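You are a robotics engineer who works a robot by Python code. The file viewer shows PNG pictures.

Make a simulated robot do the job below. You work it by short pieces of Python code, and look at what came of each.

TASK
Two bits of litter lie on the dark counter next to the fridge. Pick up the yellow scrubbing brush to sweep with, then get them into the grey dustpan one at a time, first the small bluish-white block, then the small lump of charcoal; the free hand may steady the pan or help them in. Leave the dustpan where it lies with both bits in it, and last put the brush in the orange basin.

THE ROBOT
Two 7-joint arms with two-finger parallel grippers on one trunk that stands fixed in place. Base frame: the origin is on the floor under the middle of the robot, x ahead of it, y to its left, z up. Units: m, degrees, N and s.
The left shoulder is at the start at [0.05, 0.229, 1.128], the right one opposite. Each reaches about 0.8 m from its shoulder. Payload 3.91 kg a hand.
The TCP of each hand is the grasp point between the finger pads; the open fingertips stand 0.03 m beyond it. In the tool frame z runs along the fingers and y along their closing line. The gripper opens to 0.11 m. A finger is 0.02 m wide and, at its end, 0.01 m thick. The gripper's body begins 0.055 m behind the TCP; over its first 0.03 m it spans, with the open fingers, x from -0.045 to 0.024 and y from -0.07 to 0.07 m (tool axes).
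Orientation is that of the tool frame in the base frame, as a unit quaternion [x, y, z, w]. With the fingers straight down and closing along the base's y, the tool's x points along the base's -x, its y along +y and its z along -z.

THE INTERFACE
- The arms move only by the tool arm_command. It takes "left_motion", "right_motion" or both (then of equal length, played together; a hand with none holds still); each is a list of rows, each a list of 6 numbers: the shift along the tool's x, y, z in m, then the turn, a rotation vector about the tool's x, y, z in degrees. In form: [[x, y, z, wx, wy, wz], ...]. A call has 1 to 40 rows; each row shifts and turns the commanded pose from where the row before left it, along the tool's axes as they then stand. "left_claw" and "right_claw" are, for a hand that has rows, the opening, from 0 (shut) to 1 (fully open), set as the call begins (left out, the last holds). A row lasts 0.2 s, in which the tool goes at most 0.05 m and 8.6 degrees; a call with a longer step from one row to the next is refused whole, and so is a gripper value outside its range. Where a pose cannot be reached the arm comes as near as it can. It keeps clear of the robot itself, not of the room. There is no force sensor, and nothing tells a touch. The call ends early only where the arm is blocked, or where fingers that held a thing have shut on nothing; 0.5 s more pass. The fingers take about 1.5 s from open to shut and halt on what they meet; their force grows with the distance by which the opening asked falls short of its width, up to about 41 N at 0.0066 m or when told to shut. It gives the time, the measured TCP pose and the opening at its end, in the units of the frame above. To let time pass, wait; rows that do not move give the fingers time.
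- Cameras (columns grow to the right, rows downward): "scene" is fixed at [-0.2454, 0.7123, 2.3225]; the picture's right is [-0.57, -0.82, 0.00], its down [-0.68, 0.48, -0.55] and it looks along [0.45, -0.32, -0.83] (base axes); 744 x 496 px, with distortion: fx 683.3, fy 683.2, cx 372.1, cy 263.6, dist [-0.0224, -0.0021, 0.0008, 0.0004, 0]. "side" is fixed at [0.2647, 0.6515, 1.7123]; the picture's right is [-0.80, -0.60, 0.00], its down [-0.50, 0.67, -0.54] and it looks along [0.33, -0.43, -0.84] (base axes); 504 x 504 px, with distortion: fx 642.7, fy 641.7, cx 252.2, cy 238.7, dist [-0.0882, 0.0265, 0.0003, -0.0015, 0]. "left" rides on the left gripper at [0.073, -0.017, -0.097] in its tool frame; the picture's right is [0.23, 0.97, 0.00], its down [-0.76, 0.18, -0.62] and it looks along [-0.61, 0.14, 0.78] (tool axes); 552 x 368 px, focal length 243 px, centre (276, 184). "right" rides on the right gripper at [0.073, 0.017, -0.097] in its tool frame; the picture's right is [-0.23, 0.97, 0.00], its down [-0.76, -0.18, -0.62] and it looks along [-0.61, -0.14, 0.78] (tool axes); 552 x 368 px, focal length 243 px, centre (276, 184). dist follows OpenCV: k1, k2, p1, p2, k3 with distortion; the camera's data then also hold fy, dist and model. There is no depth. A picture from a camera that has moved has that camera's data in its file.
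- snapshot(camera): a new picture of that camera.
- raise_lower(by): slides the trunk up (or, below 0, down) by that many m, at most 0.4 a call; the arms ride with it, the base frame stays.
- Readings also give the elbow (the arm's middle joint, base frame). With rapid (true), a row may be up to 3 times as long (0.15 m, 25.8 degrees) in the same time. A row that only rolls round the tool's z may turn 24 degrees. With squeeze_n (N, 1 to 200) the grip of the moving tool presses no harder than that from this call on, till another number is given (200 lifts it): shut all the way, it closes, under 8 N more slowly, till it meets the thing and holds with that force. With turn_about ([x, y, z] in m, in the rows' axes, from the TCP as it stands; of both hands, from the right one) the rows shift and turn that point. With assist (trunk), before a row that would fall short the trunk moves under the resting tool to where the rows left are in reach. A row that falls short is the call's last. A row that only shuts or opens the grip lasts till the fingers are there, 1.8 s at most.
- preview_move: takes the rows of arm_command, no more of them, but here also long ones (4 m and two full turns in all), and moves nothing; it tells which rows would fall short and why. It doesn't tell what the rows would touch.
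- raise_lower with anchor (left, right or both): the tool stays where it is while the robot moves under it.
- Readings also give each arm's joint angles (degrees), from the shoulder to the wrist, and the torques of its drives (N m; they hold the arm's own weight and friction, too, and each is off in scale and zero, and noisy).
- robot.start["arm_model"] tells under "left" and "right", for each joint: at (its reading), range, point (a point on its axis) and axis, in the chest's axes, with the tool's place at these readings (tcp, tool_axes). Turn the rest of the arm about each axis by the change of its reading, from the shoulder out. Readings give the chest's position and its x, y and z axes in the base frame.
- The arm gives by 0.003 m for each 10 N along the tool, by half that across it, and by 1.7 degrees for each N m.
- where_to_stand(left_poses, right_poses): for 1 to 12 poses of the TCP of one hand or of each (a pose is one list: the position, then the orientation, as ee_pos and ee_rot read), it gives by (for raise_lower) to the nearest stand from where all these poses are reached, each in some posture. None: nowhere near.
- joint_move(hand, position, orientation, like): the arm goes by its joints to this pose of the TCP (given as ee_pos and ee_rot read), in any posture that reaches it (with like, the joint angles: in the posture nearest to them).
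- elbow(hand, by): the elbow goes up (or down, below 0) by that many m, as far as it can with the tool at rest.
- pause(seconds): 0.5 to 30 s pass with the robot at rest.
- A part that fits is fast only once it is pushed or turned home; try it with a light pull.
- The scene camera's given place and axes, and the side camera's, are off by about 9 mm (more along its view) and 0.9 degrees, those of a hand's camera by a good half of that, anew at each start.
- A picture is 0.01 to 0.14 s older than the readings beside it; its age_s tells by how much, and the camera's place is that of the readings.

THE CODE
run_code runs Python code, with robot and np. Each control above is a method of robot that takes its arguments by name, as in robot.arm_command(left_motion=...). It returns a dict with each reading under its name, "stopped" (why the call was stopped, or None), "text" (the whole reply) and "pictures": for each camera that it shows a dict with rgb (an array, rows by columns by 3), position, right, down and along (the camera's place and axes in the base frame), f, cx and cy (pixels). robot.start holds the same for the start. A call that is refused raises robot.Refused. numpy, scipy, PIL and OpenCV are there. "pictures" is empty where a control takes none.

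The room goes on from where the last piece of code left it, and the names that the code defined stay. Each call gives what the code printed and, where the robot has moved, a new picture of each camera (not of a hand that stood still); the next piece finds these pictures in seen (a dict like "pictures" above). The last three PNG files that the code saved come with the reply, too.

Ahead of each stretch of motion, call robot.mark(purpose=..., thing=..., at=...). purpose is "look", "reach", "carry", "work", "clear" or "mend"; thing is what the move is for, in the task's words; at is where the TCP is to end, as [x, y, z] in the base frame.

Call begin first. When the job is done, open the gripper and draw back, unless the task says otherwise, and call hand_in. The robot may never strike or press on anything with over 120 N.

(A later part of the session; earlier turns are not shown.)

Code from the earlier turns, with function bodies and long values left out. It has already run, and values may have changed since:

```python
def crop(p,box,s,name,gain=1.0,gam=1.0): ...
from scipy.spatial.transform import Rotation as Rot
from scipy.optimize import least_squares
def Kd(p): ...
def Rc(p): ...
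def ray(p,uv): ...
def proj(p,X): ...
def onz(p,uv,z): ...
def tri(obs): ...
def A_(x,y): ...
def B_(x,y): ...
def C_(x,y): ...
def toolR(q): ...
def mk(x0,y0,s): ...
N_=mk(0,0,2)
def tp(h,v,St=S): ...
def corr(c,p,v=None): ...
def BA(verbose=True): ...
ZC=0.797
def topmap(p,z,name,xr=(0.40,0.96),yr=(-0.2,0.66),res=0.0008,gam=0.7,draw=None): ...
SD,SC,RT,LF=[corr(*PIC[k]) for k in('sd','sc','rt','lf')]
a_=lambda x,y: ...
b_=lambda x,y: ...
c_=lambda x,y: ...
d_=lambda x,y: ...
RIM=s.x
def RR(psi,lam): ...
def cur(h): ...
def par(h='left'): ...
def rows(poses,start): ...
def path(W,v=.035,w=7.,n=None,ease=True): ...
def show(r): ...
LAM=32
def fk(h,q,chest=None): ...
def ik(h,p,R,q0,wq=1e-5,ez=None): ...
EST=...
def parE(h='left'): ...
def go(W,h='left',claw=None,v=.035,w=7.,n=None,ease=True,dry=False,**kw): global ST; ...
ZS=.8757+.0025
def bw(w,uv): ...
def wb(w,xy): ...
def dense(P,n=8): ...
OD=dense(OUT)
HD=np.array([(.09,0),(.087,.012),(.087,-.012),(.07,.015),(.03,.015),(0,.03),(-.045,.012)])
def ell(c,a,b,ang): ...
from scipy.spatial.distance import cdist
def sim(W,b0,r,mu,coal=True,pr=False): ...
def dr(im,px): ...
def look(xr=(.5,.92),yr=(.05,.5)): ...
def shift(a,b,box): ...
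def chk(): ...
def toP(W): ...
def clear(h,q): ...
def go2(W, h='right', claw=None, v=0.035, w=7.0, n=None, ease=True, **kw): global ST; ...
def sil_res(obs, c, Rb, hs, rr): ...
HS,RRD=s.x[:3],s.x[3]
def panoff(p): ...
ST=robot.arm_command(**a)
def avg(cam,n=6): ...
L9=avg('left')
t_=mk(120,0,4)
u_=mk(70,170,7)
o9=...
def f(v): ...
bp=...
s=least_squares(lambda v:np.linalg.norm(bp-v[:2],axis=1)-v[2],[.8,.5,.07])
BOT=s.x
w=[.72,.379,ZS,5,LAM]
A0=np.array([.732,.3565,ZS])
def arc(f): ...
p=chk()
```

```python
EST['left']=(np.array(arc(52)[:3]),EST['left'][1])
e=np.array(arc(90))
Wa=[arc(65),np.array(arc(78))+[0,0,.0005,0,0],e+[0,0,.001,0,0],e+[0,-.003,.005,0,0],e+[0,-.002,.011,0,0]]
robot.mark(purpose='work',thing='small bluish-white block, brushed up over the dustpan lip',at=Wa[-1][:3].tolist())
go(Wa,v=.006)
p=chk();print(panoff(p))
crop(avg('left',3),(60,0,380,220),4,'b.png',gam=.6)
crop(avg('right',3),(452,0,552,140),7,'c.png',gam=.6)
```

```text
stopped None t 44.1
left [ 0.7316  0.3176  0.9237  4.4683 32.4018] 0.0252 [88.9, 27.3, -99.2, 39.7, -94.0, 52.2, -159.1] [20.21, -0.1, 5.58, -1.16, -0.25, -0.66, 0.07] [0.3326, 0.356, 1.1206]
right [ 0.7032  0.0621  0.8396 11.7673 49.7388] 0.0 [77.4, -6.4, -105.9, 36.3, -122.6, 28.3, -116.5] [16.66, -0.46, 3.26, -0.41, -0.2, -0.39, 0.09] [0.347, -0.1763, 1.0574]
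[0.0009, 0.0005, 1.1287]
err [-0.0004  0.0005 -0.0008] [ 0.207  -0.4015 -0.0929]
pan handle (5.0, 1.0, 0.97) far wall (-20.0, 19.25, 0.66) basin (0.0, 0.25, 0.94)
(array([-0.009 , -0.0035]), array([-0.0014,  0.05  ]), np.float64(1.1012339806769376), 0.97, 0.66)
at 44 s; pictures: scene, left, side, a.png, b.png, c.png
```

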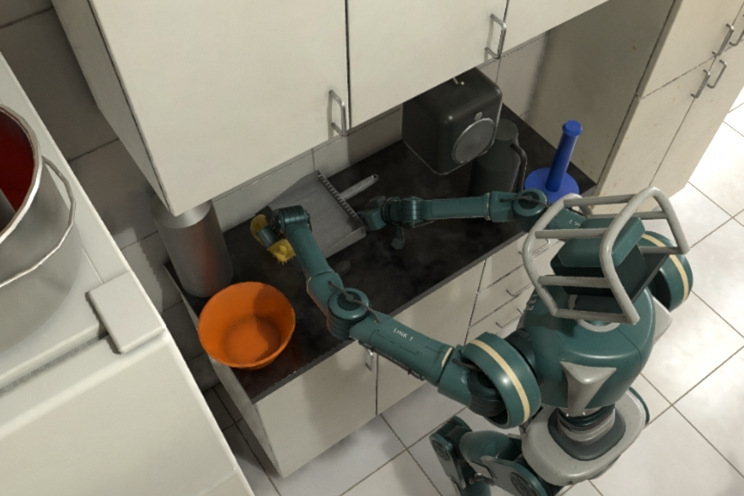

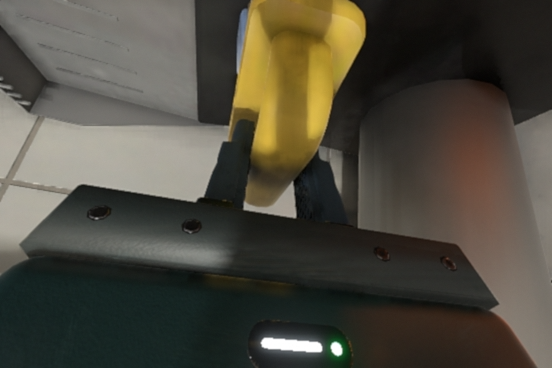

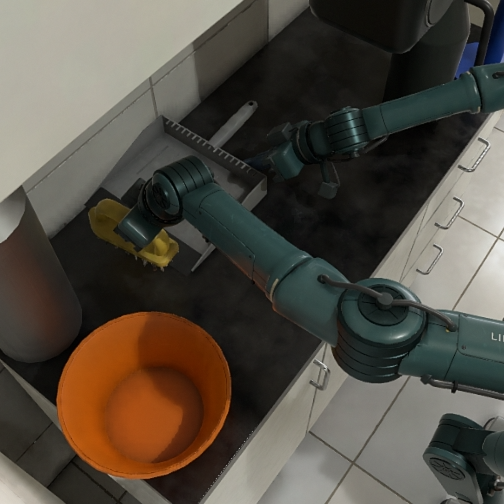

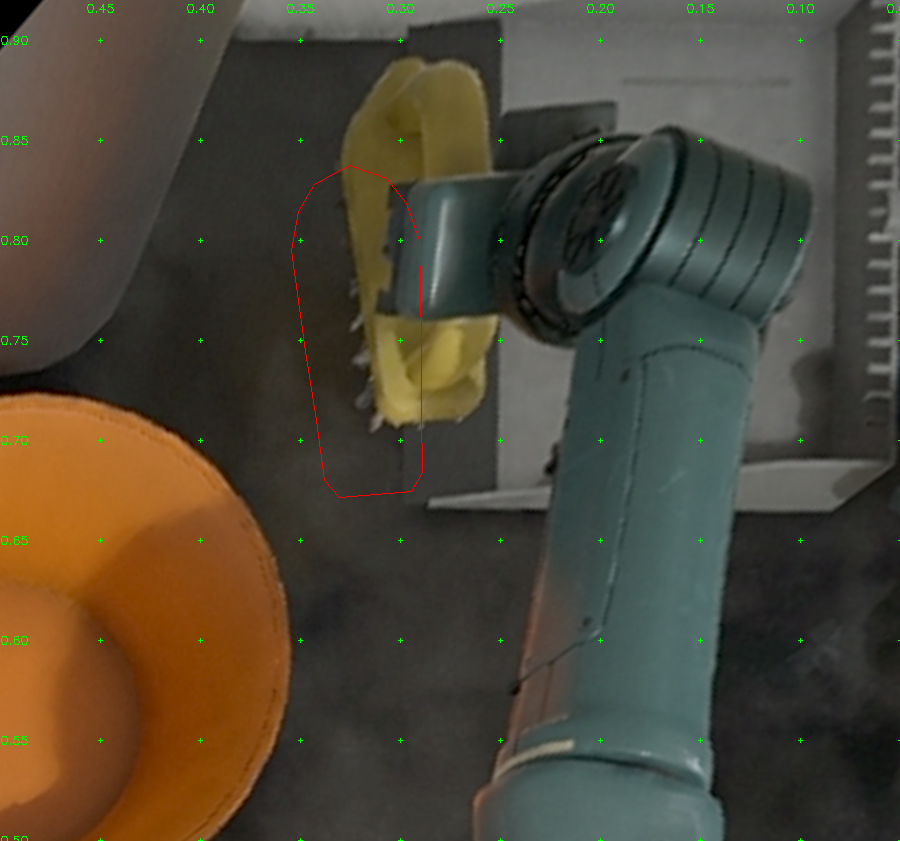

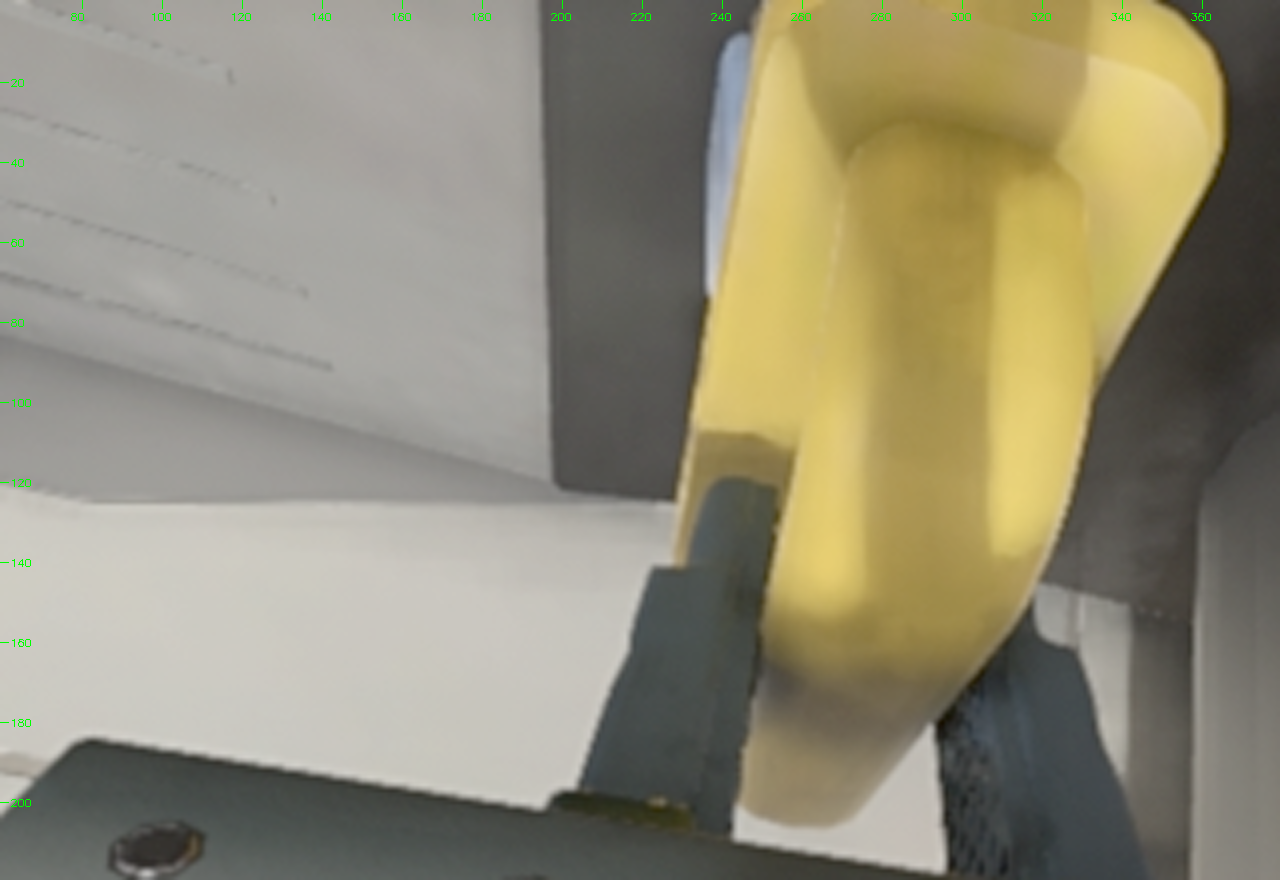

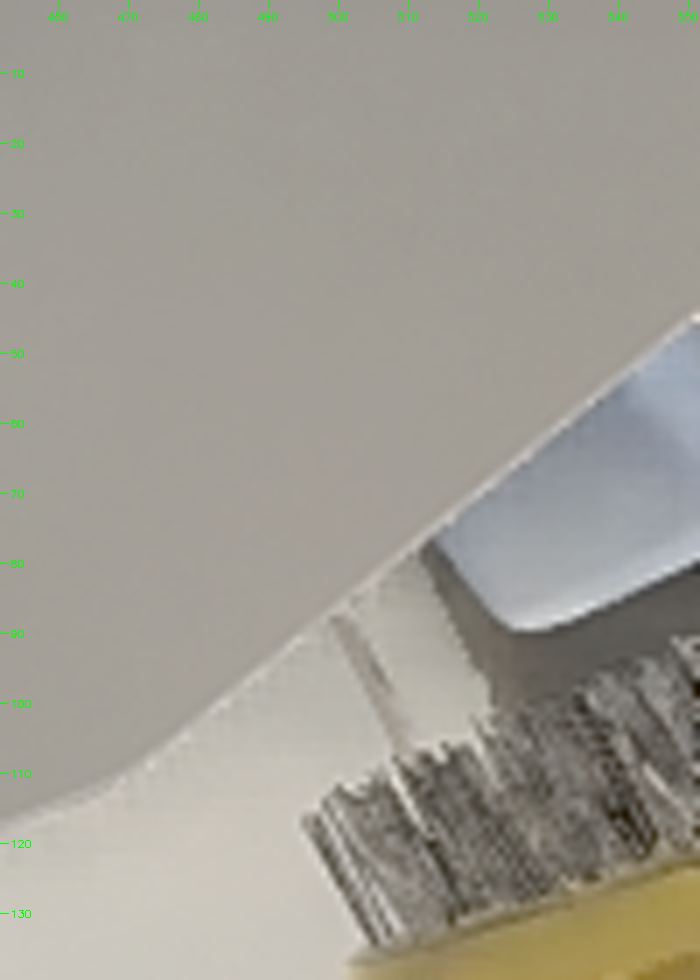

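```python
Wp=[[.733,.333,ZS+.043,4.5,LAM],[.734,.331,ZS+.026,4.5,LAM],[.738,.311,ZS+.017,4.5,LAM],[.741,.307,ZS+.006,4.5,LAM],[.743,.285,ZS+.005,4.5,LAM],[.743,.215,ZS+.005,4.5,LAM]]
robot.mark(purpose='work',thing='small bluish-white block, swept into the dustpan',at=Wp[-1][:3])
go(Wp[:-1],v=[.008,.008,.006,.006,.008])
p=chk();print(panoff(p))
crop(avg('left',3),(60,0,380,220),4,'b.png',gam=.6)
```

```text
stopped None t 47.4
left [ 0.7439  0.2873  0.8971  4.622  33.1144] 0.0252 [85.1, 19.6, -98.5, 30.2, -93.8, 49.2, -160.2] [7.07, -4.15, 0.82, 1.82, 1.24, 1.05, -0.01] [0.3483, 0.3126, 1.0998]
right [ 0.7012  0.0607  0.8394 11.8784 49.8427] 0.0 [77.3, -6.4, -105.9, 36.2, -122.7, 28.2, -116.5] [17.33, -1.53, 3.4, 0.22, -0.22, -0.48, 0.11] [0.3473, -0.1768, 1.0557]
[-0.0012, -0.0006, 1.1271]
err [0.0009 0.0023 0.0139] [ 0.3874 -1.1138 -0.3921]
pan handle (5.0, 0.5, 0.97) far wall (-11.75, 11.5, 0.67) basin (0.0, 0.25, 0.93)
(array([-0.0082, -0.0045]), array([-0.0011,  0.0299]), np.float64(0.4211577874999932), 0.97, 0.67)
at 47 s; pictures: scene, left, side, a.png, b.png
```

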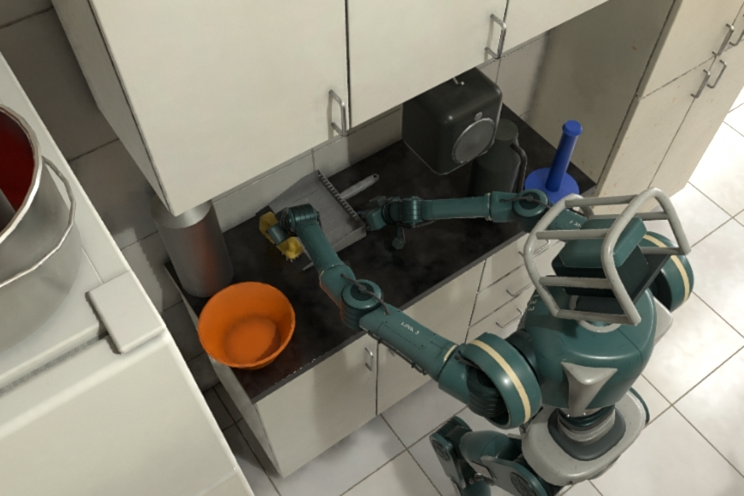

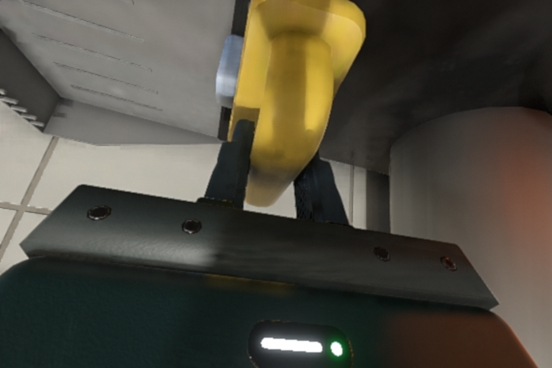

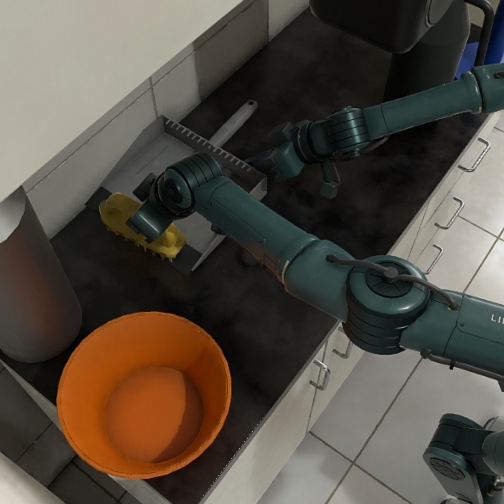

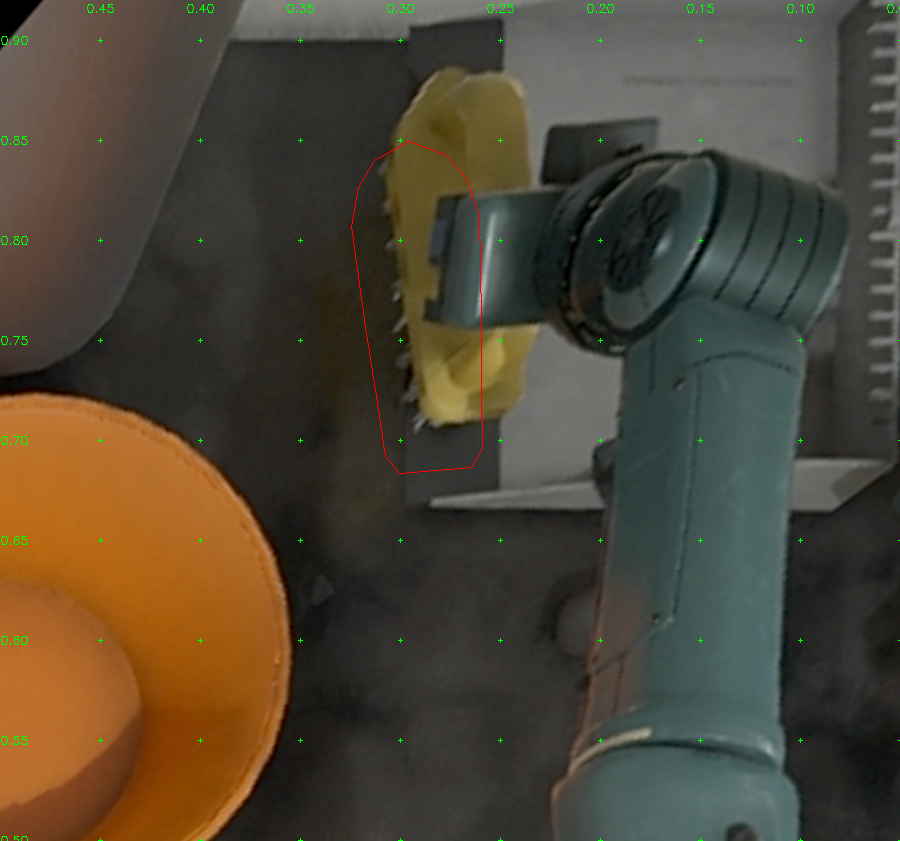

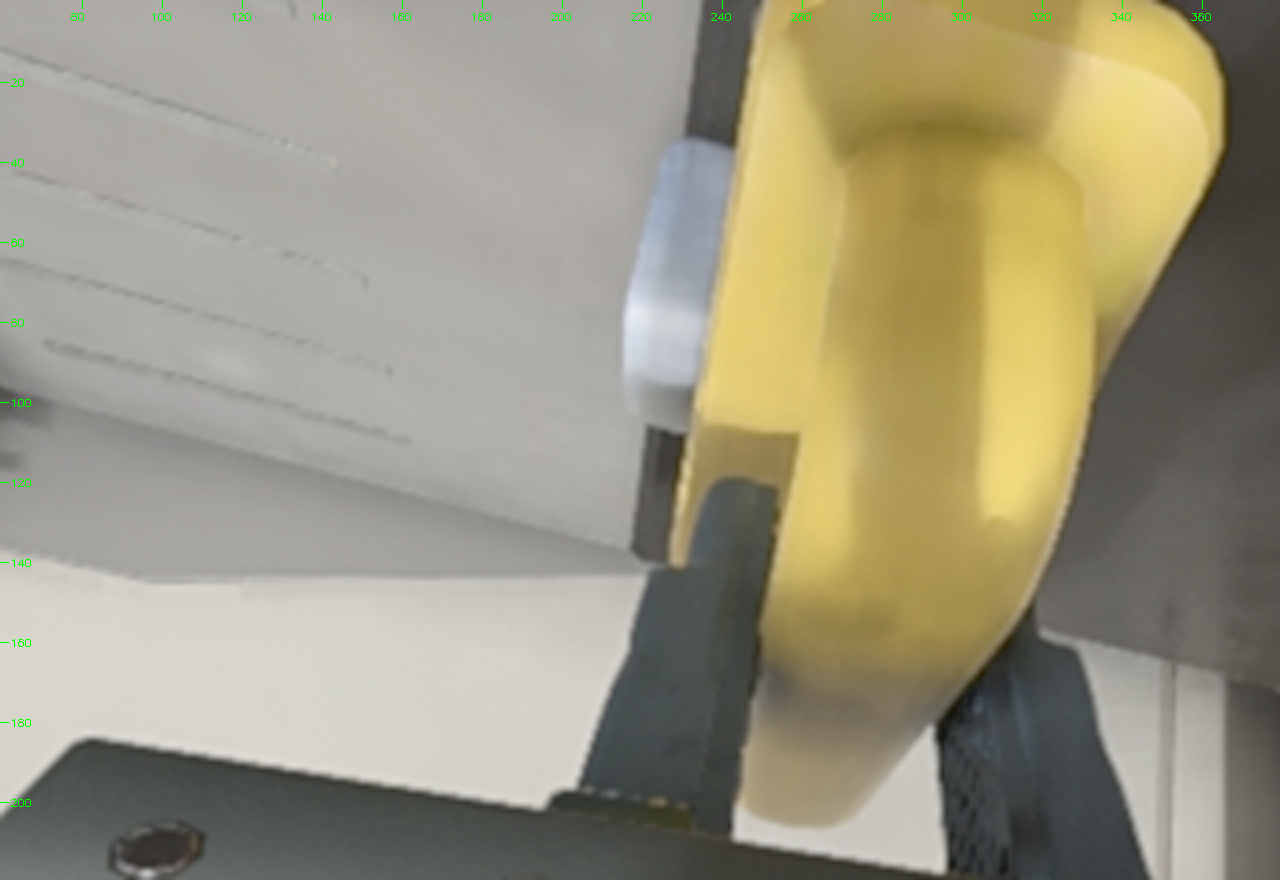

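```python
EST['left']=toP([Wp[-2]])[0]
robot.mark(purpose='mend',thing='yellow scrubbing brush, eased off the top of the block',at=[.743,.301,ZS+.023])
go([[.743,.287,ZS+.022,4.5,LAM],[.743,.301,ZS+.023,4.5,LAM]],v=.008)
p=chk();print(panoff(p))
L11=avg('left',3);crop(L11,(60,0,380,220),4,'b.png',gam=.6)
crop(avg('right',3),(452,0,552,140),7,'c.png',gam=.6)
```

```text
stopped None t 48.9
left [ 0.7424  0.3023  0.9018  4.5026 31.8242] 0.0252 [85.7, 20.6, -97.8, 29.5, -92.6, 51.0, -163.1] [20.85, 1.05, 4.23, -0.88, -0.21, -0.59, 0.09] [0.3458, 0.3178, 1.1059]
right [ 0.7006  0.0618  0.8391 11.5971 49.6612] 0.0 [77.4, -6.3, -105.9, 36.4, -122.7, 28.3, -116.5] [16.79, -1.89, 3.12, 0.18, -0.16, -0.62, 0.14] [0.3516, -0.177, 1.0571]
[-0.0002, 0.0001, 1.1283]
err [-0.0006  0.0013  0.0006] [ 0.0766  0.1758 -0.0508]
pan handle (5.0, 0.5, 0.97) far wall (-17.0, 16.5, 0.66) basin (0.0, 0.25, 0.93)
(array([-0.0082, -0.0045]), array([-0.0014,  0.0428]), np.float64(0.9791648930890204), 0.97, 0.66)
at 49 s; pictures: scene, left, side, a.png, b.png, c.png
```

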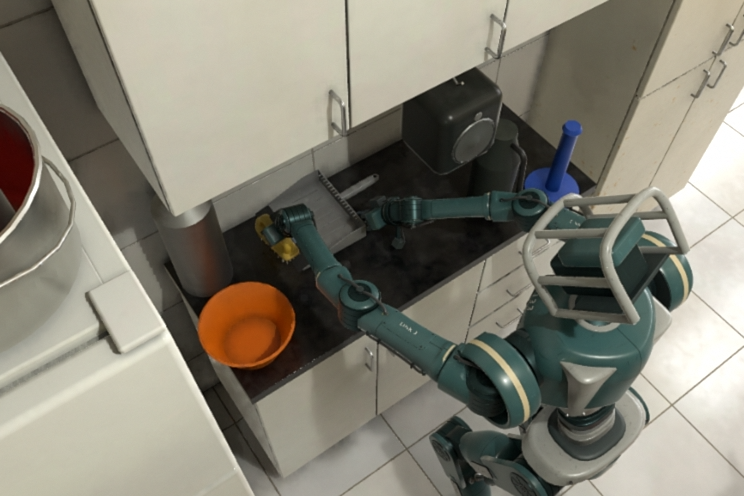

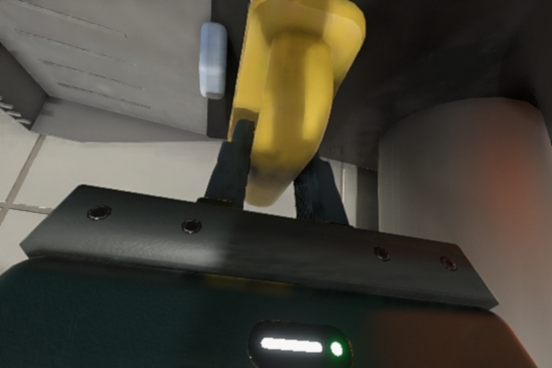

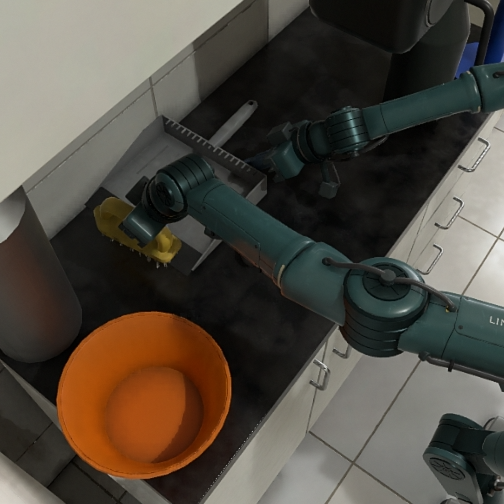

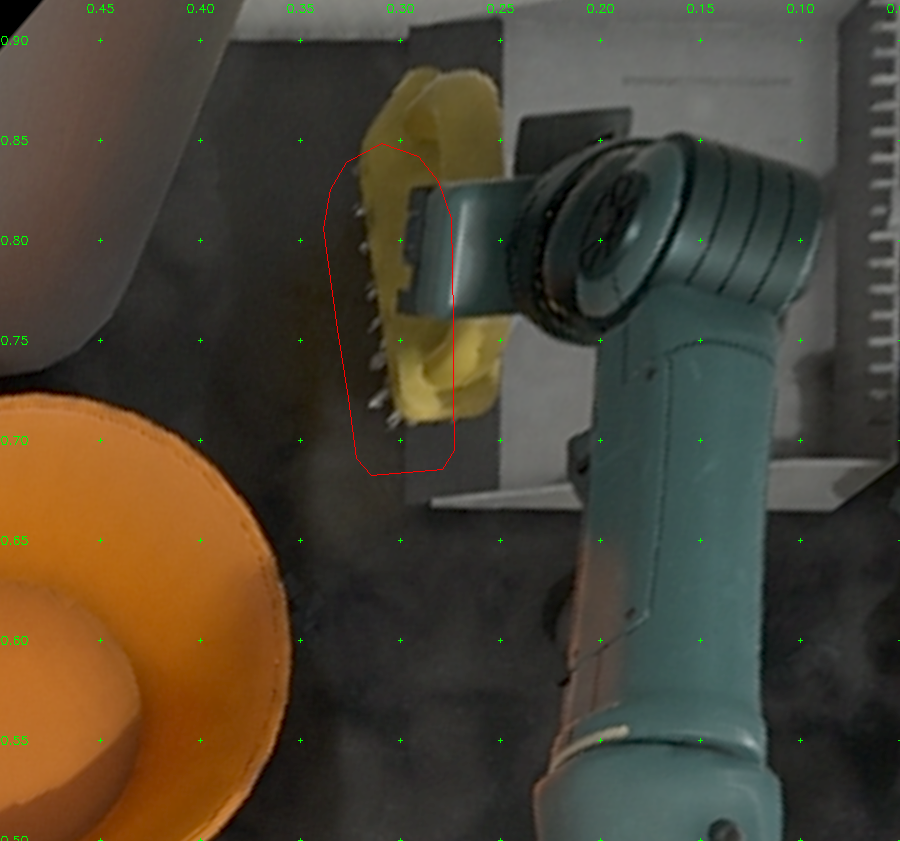

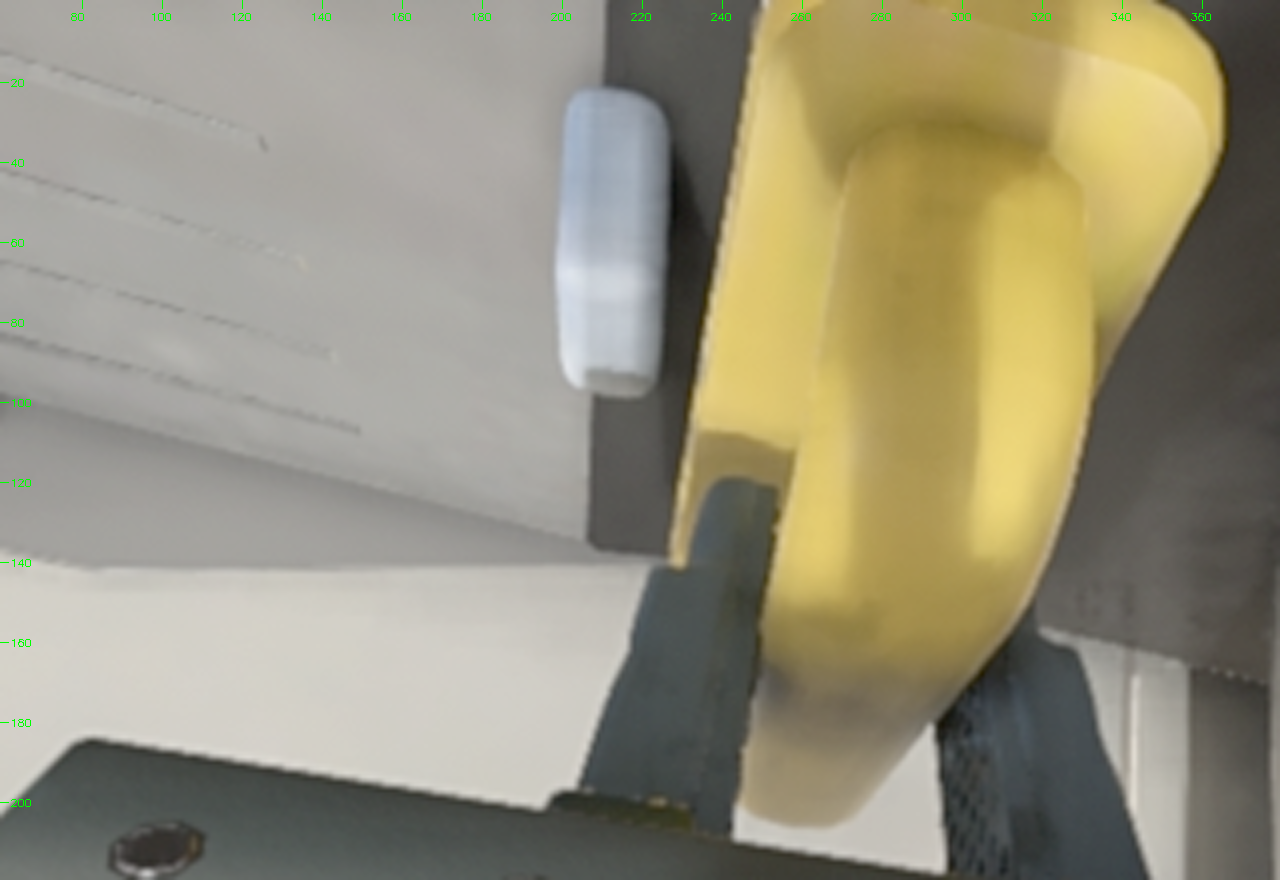

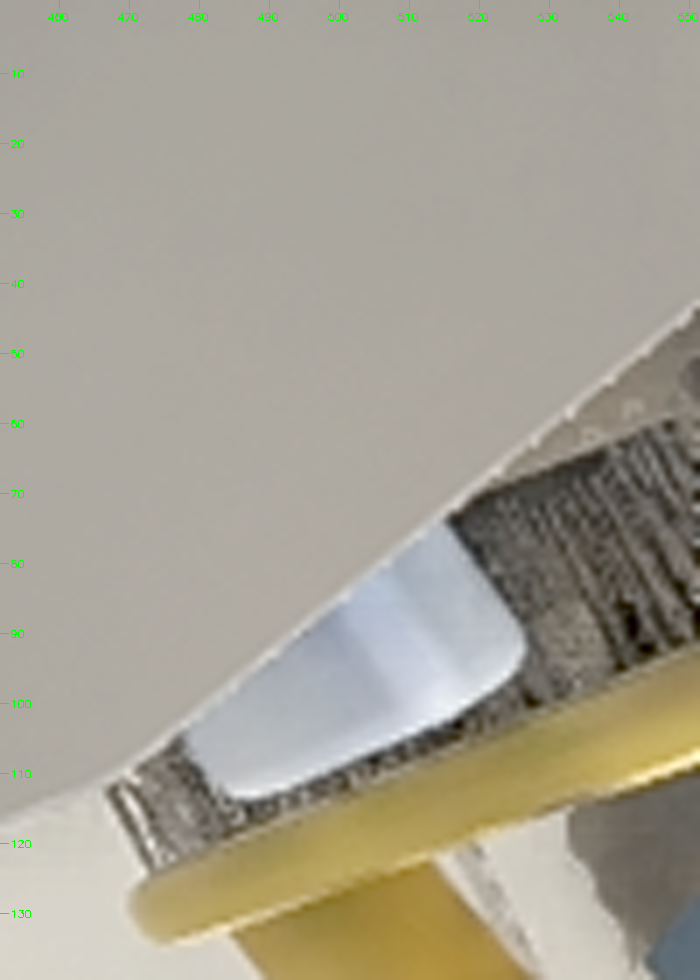

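```python
Wp=[[.743,.301,ZS+.011,4.5,LAM],[.743,.29,ZS+.010,4.5,LAM],[.745,.205,ZS+.009,4.5,LAM]]
robot.mark(purpose='work',thing='small bluish-white block, swept into the dustpan',at=Wp[-1][:3])
go(Wp,v=[.007,.008,.011])
p=chk();print(panoff(p))
L12=avg('left',3);crop(L12,(60,0,380,220),4,'b.png',gam=.6)
```

```text
stopped None t 52.0
left [ 0.7455  0.2049  0.8875  4.2812 31.9368] 0.0251 [85.0, 10.7, -100.7, 28.6, -96.9, 51.1, -151.6] [21.21, 0.35, 4.1, -1.42, -0.31, -0.57, 0.06] [0.3586, 0.2672, 1.0971]
right [ 0.7007  0.0618  0.8389 11.5971 49.6612] 0.0 [77.4, -6.3, -105.9, 36.4, -122.7, 28.3, -116.4] [16.75, -1.33, 2.94, 0.38, -0.18, -0.55, 0.16] [0.3457, -0.1763, 1.059]
[-0.0002, 0.0001, 1.1283]
err [ 0.0005 -0.0001  0.0003] [0.144  0.0633 0.168 ]
pan handle (5.0, 0.5, 0.96) far wall (2.75, -7.75, 0.8) basin (0.0, 0.25, 0.93)
(array([-0.0082, -0.0045]), array([ 0.0082, -0.015 ]), np.float64(-3.2072763235600803), 0.96, 0.8)
at 52 s; pictures: scene, left, side, a.png, b.png
```

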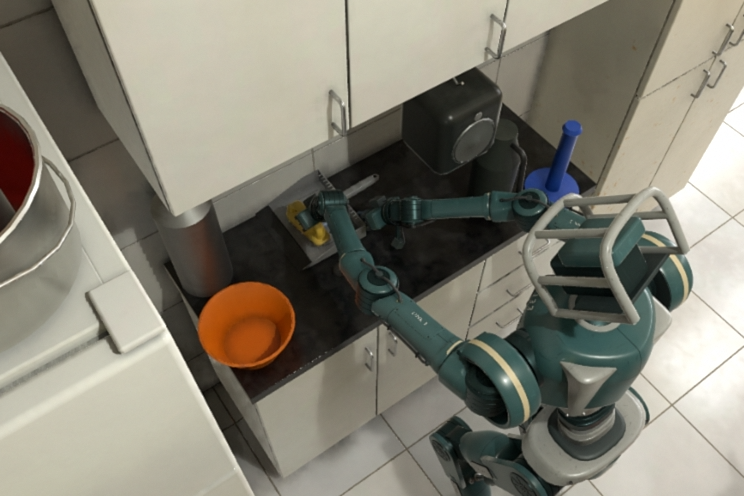

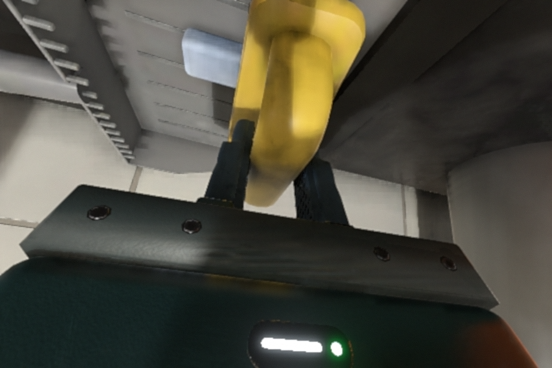

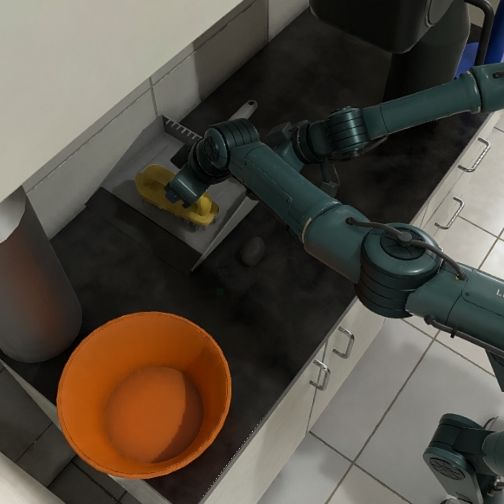

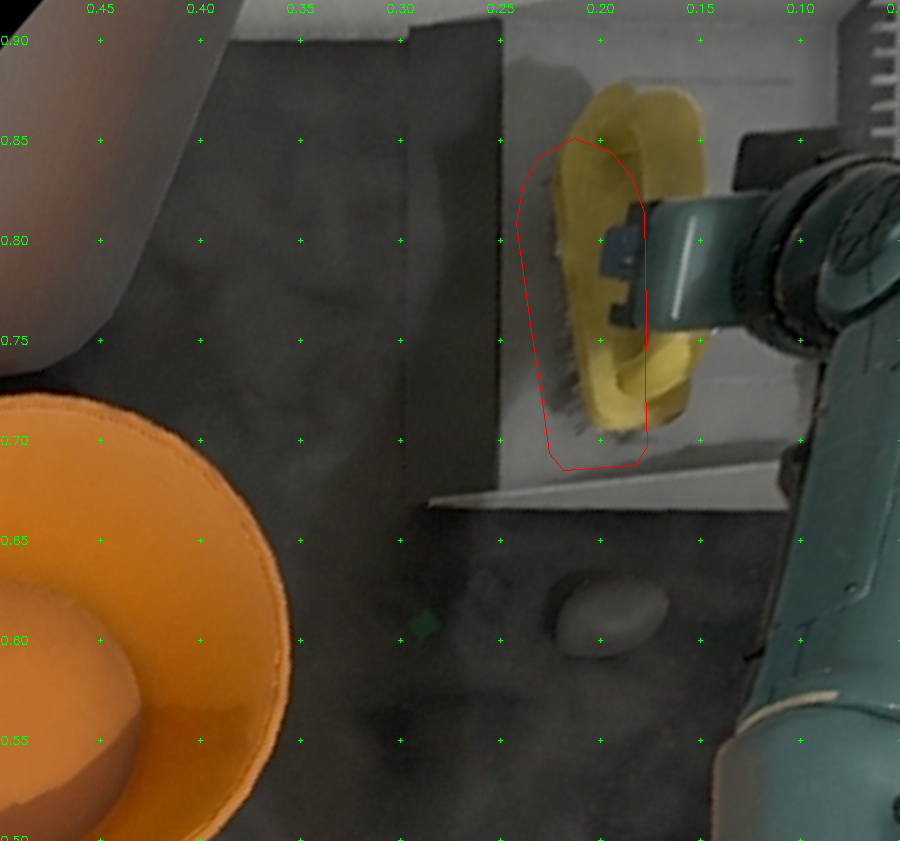

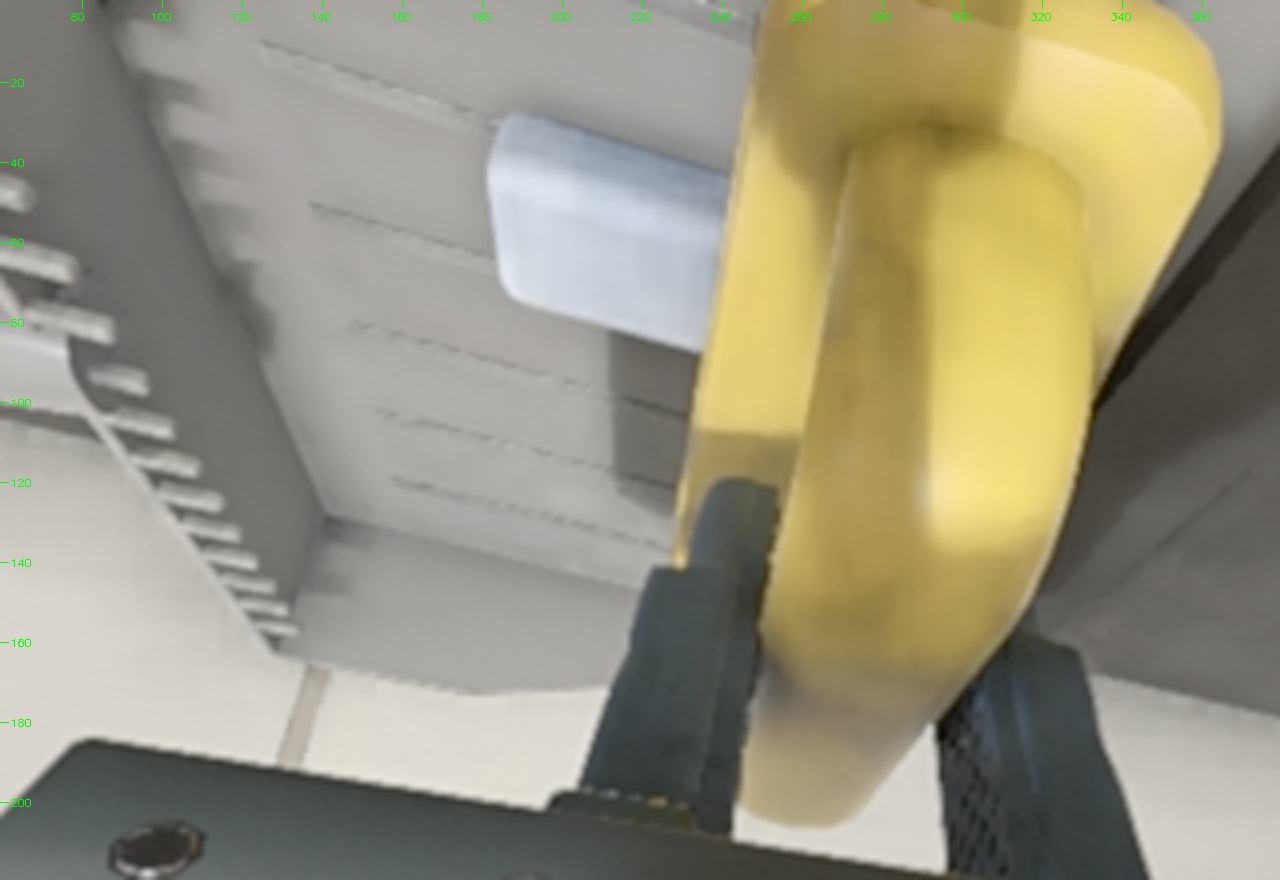

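```python
Wc=[[.744,.216,ZS+.022,4.5,LAM],[.725,.222,ZS+.053,5,LAM],[.60,.20,ZS+.056,6,LAM],[.55,.15,ZS+.04,6,LAM],[.548,.130,ZS+.023,6,LAM],[.552,.125,ZS+.001,6,LAM]]
robot.mark(purpose='carry',thing='yellow scrubbing brush, to behind the lump of charcoal',at=Wc[-1][:3])
go(Wc,v=[.014,.022,.03,.022,.012,.01])
p=chk();print(panoff(p))
```

```text
stopped None t 55.8
left [ 0.552   0.1248  0.8804  6.0447 32.0523] 0.0251 [95.8, 29.9, -113.5, 99.3, -122.8, 63.5, -91.5] [15.86, -0.16, 7.81, -1.16, -0.9, -0.11, 0.04] [0.3259, 0.3669, 1.1481]
right [ 0.7007  0.0619  0.8386 11.613  49.7109] 0.0 [77.3, -6.4, -105.9, 36.2, -122.6, 28.2, -116.5] [17.19, -1.19, 3.04, -0.33, -0.2, -0.43, 0.09] [0.3457, -0.1763, 1.059]
[-0.0001, 0.0001, 1.1286]
err [ 0.     -0.0002  0.0012] [ 0.4377 -0.0514 -0.3265]
pan handle (5.0, 0.75, 0.97) far wall (2.25, -7.25, 0.84) basin (0.0, 0.25, 0.93)
(array([-0.0086, -0.004 ]), array([ 0.0081, -0.0137]), np.float64(-3.21385325228259), 0.97, 0.84)
at 56 s; pictures: scene, left, side, a.png
```

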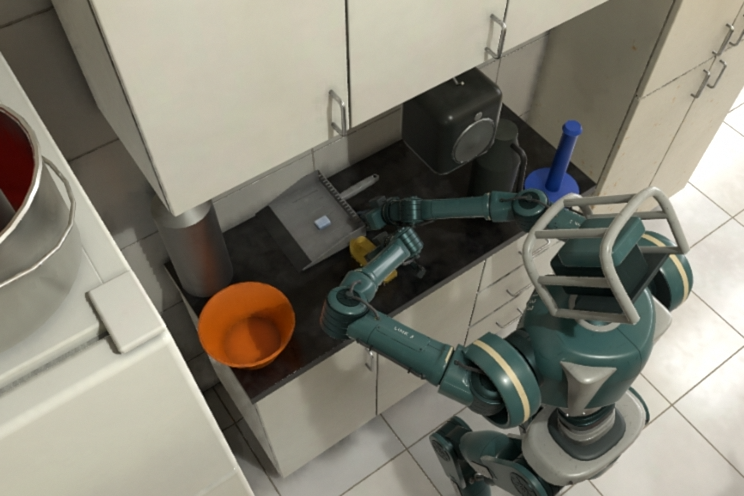

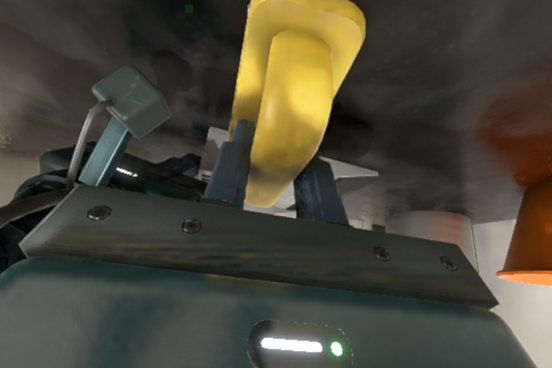

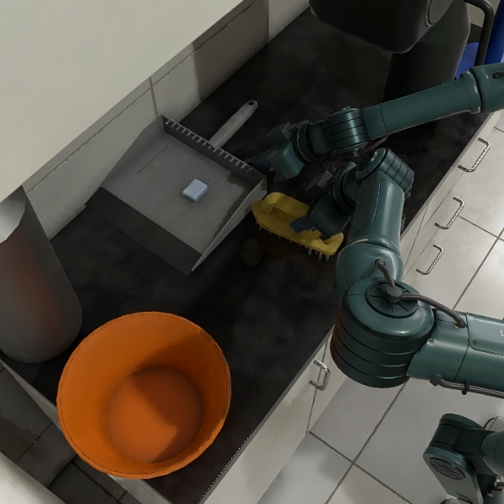

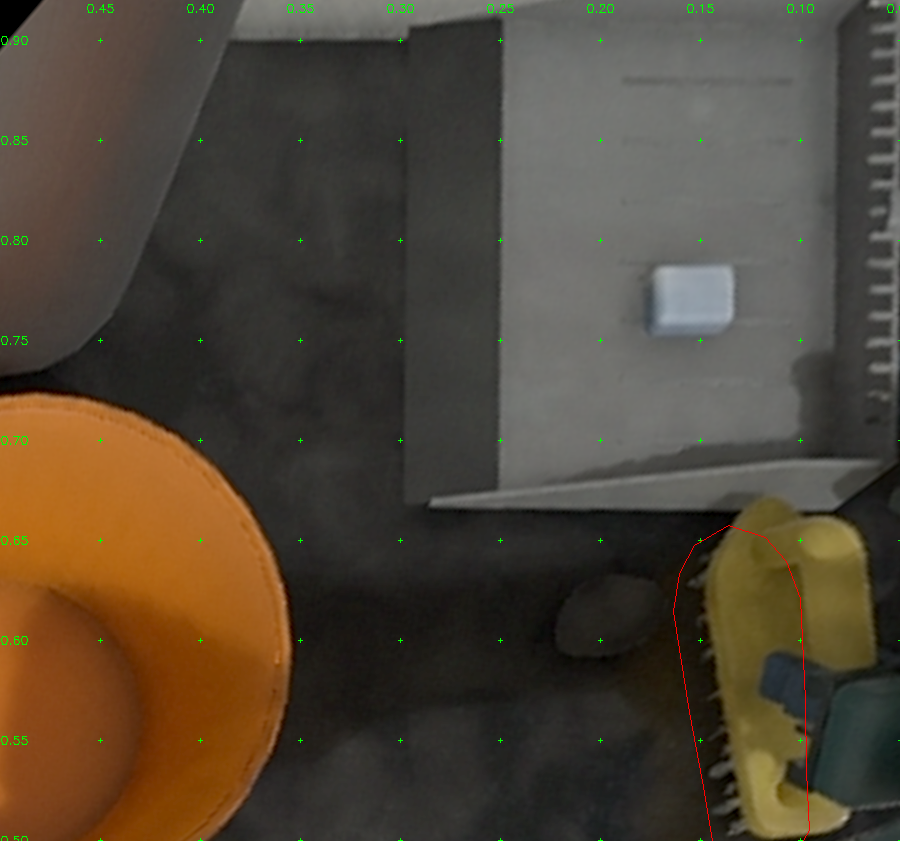

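```python
Ws=[[.553,.14,ZS,6,LAM],[.554,.255,ZS,3,LAM]]
robot.mark(purpose='work',thing='small lump of charcoal, swept with the brush',at=Ws[-1][:3])
go(Ws,v=.013)
p=avg('side',4);topmap(p,ZC+.012,'a.png',xr=(.46,.76),yr=(.15,.47),res=.0004,draw=dr,gam=.5)
```

```text
stopped None t 58.6
left [ 0.5555  0.254   0.8779  3.007  31.9405] 0.0251 [97.8, 49.6, -116.8, 102.2, -121.8, 53.4, -109.6] [14.35, 0.22, 7.92, -0.62, -0.88, -0.19, 0.11] [0.2654, 0.4512, 1.1479]
right [ 0.7008  0.062   0.8386 11.613  49.7109] 0.0 [77.3, -6.4, -105.9, 36.2, -122.6, 28.2, -116.5] [17.02, -1.24, 2.99, 0.29, -0.23, -0.4, 0.12] [0.3457, -0.1763, 1.059]
[-0.0001, 0.0001, 1.1286]
err [ 0.0015 -0.001  -0.0003] [-0.0828  0.0595  0.0434]
at 59 s; pictures: scene, left, side, a.png
```

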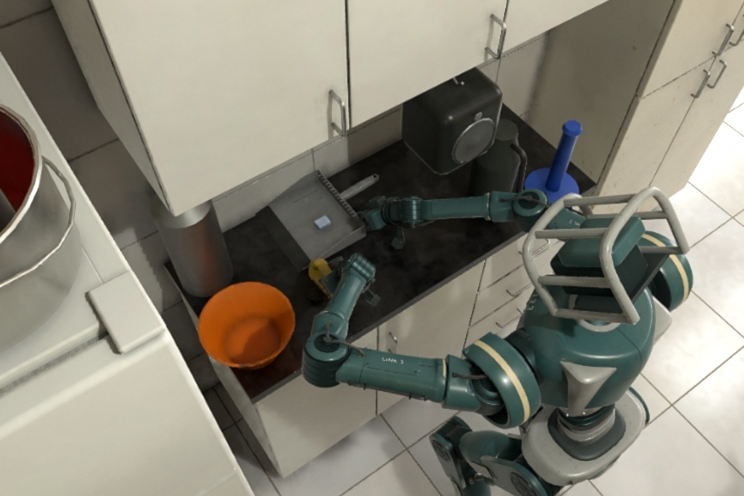

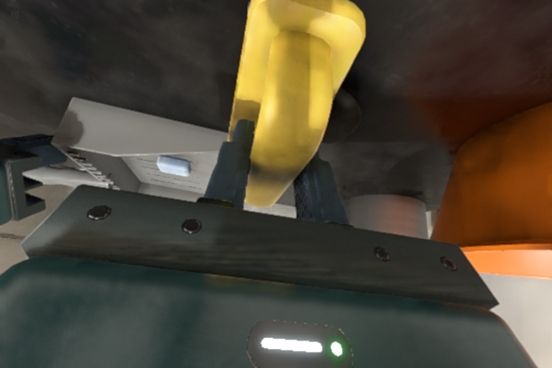

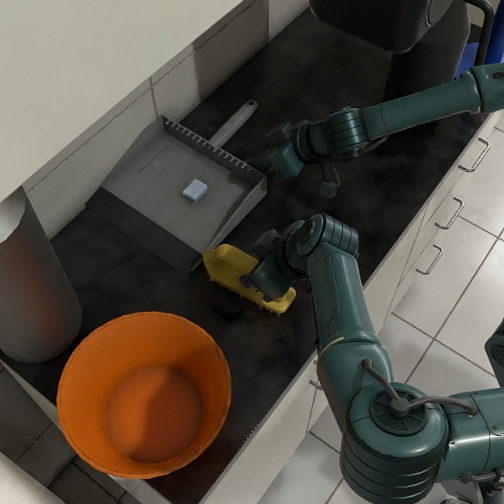

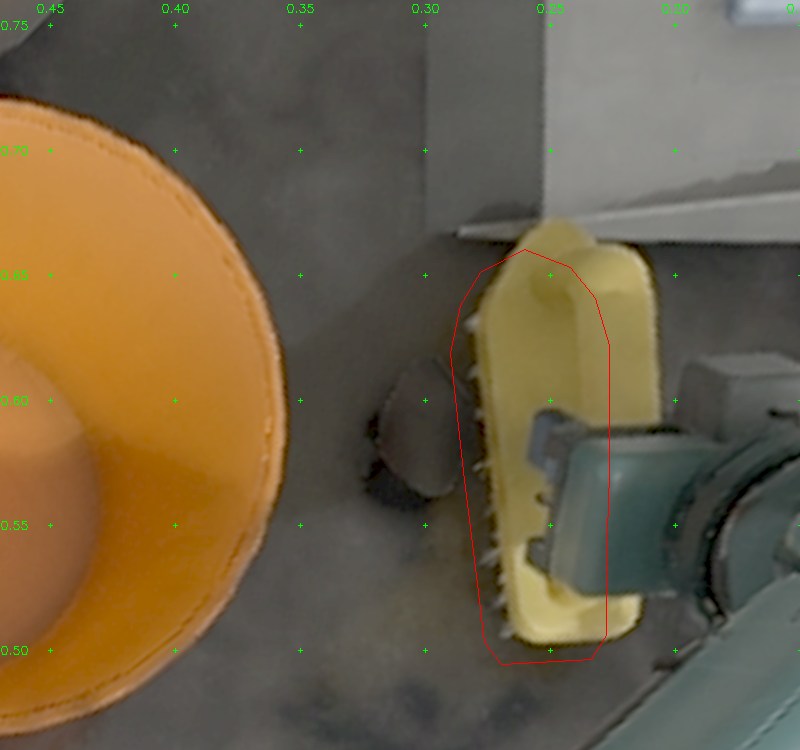

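```python
WALL=np.linspace([.668,.286],[.668,.08],60)
def sim2(W,b0,al0,mu,ct,pr=False,ab=(.027,.019)):
    Pp=path(W,v=.0015,w=.8,ease=False);b=np.array(b0[:2],float);al=np.radians(al0);prev=np.array(W[0],float);fl=.078;out=[]
    for w in Pp:
        a=np.radians(w[3]-90)-fl;n=np.array([np.cos(a),np.sin(a)]);t=np.array([-n[1],n[0]])
        Rm=np.array([[np.cos(al),-np.sin(al)],[np.sin(al),np.cos(al)]]);Q=Rm@np.diag(np.square(ab))@Rm.T;r=-Q@n/np.sqrt(n@Q@n)
        u,v=wb(w,b+r);pen=v+(.0226+fl*u)
        if pen>0 and -.055<u<.08:
            d=bw(w,wb(prev,b+r))-(b+r);d=n*pen+t*(d@t);rp=np.array([-r[1],r[0]]);M=np.eye(2)+np.outer(rp,rp)/ct**2;f=np.linalg.solve(M,d)
            if abs(f@t)>mu*(f@n):
                f=n+mu*np.sign(f@t)*t;den=n@M@f
                f=f*pen/den if den>.3 else n*pen/(n@M@n)
            b=b+f;al+=rp@f/ct**2
        prev=w;O=bw(w,OD)
        out.append([*w[[0,1,3]],*b,np.degrees(al),u,cdist(ell(b,*ab,np.degrees(al)),WALL).min(),cdist(O,[RIM[:2]]).min()-.089,cdist(bw(w,HD),[RIM[:2]]).min()-.105,cdist(O,WALL).min(),cdist(O,[BOT[:2]]).min()-BOT[2]])
    out=np.array(out)
    if pr: print(np.round(out[::14],3))
    print(al0,mu,ct,'end',out[-1,3:7],'u',out[:,6].min().round(3),out[:,6].max().round(3),'bit-wall,basin,handle,wall,bottle',out[:,7:].min(0))
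W2=[[.515,.283,ZS,86,LAM],[.565,.289,ZS,86,LAM],[.61,.304,ZS,80,LAM],[.65,.333,ZS,66,LAM],[.69,.355,ZS,45,LAM],[.722,.355,ZS,24,LAM],[.738,.32,ZS,12,LAM],[.745,.245,ZS,6,LAM]]
for al0 in(0,10):
    for mu in(.35,.8):
        for ct in(.003,.009): sim2(W2,[.587,.331],al0,mu,ct,pr=(al0,mu,ct)==(10,.8,.003))
```

```text
0 0.35 0.003 end [   0.7097    0.2025 -177.3499   -0.0375] u -0.046 0.053 bit-wall,basin,handle,wall,bottle [0.0002 0.016  0.0137 0.0077 0.0119]
0 0.35 0.009 end [   0.7114    0.2025 -177.1043   -0.0358] u -0.038 0.053 bit-wall,basin,handle,wall,bottle [0.0016 0.016  0.0137 0.0077 0.0119]
0 0.8 0.003 end [   0.6876    0.2028 -344.0934   -0.0555] u -0.055 0.053 bit-wall,basin,handle,wall,bottle [0.0001 0.016  0.0137 0.0077 0.0119]
0 0.8 0.009 end [   0.735     0.1962 -245.7056   -0.0181] u -0.024 0.053 bit-wall,basin,handle,wall,bottle [0.0016 0.016  0.0137 0.0077 0.0119]
10 0.35 0.003 end [   0.7146    0.2026 -177.3655   -0.0326] u -0.042 0.051 bit-wall,basin,handle,wall,bottle [0.0001 0.016  0.0137 0.0077 0.0119]
10 0.35 0.009 end [   0.7188    0.2027 -177.1558   -0.0284] u -0.033 0.051 bit-wall,basin,handle,wall,bottle [0.005  0.016  0.0137 0.0077 0.0119]
[[   0.516    0.283   86.       0.587    0.331   10.       0.051    0.069    0.028    0.027    0.122    0.221]
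 [   0.537    0.285   86.       0.594    0.331    8.145    0.048    0.063    0.021    0.021    0.101    0.202]
 [   0.558    0.288   86.       0.614    0.33     0.148    0.046    0.046    0.017    0.017    0.081    0.182]
 [   0.578    0.292   85.266    0.634    0.328  -13.587    0.043    0.03     0.016    0.015    0.062    0.162]
 [   0.598    0.299   82.294    0.653    0.323  -37.572    0.038    0.015    0.017    0.014    0.043    0.138]
 [   0.617    0.308   78.344    0.665    0.316  -74.984    0.027    0.003    0.02     0.016    0.027    0.113]
 [   0.634    0.321   72.756    0.675    0.311 -122.314    0.002    0.002    0.026    0.022    0.017    0.087]
 [   0.65     0.333   65.84     0.688    0.309 -155.125   -0.013    0.006    0.037    0.036    0.01     0.062]
 [   0.667    0.345   57.657    0.698    0.307 -186.081   -0.021    0.014    0.052    0.053    0.008    0.036]
 [   0.686    0.355   47.392    0.704    0.304 -216.784   -0.026    0.02     0.072    0.057    0.014    0.015]
 [   0.704    0.355   36.234    0.708    0.299 -237.701   -0.028    0.023    0.086    0.069    0.02     0.012]
 [   0.72     0.355   25.076    0.709    0.298 -256.398   -0.031    0.023    0.088    0.083    0.028    0.019]
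 [   0.732    0.341   16.431    0.711    0.286 -263.954   -0.032    0.024    0.1      0.098    0.025    0.042]
 [   0.738    0.321   12.114    0.713    0.268 -266.616   -0.032    0.026    0.117    0.115    0.017    0.067]
 [   0.741    0.3      9.407    0.715    0.248 -267.59    -0.031    0.028    0.134    0.132    0.016    0.09 ]
 [   0.743    0.279    7.381    0.716    0.228 -268.644   -0.031    0.029    0.151    0.149    0.015    0.113]
 [   0.745    0.258    6.22     0.717    0.208 -269.214   -0.031    0.03     0.169    0.167    0.016    0.135]]
10 0.8 0.003 end [   0.7168    0.1947 -268.9514   -0.0309] u -0.033 0.051 bit-wall,basin,handle,wall,bottle [0.0001 0.016  0.0137 0.0077 0.0119]
10 0.8 0.009 end [   0.7548    0.2037 -182.6154    0.0054] u -0.024 0.051 bit-wall,basin,handle,wall,bottle [0.005  0.016  0.0137 0.0077 0.0119]
at 59 s; pictures: none, as the robot has not moved
```

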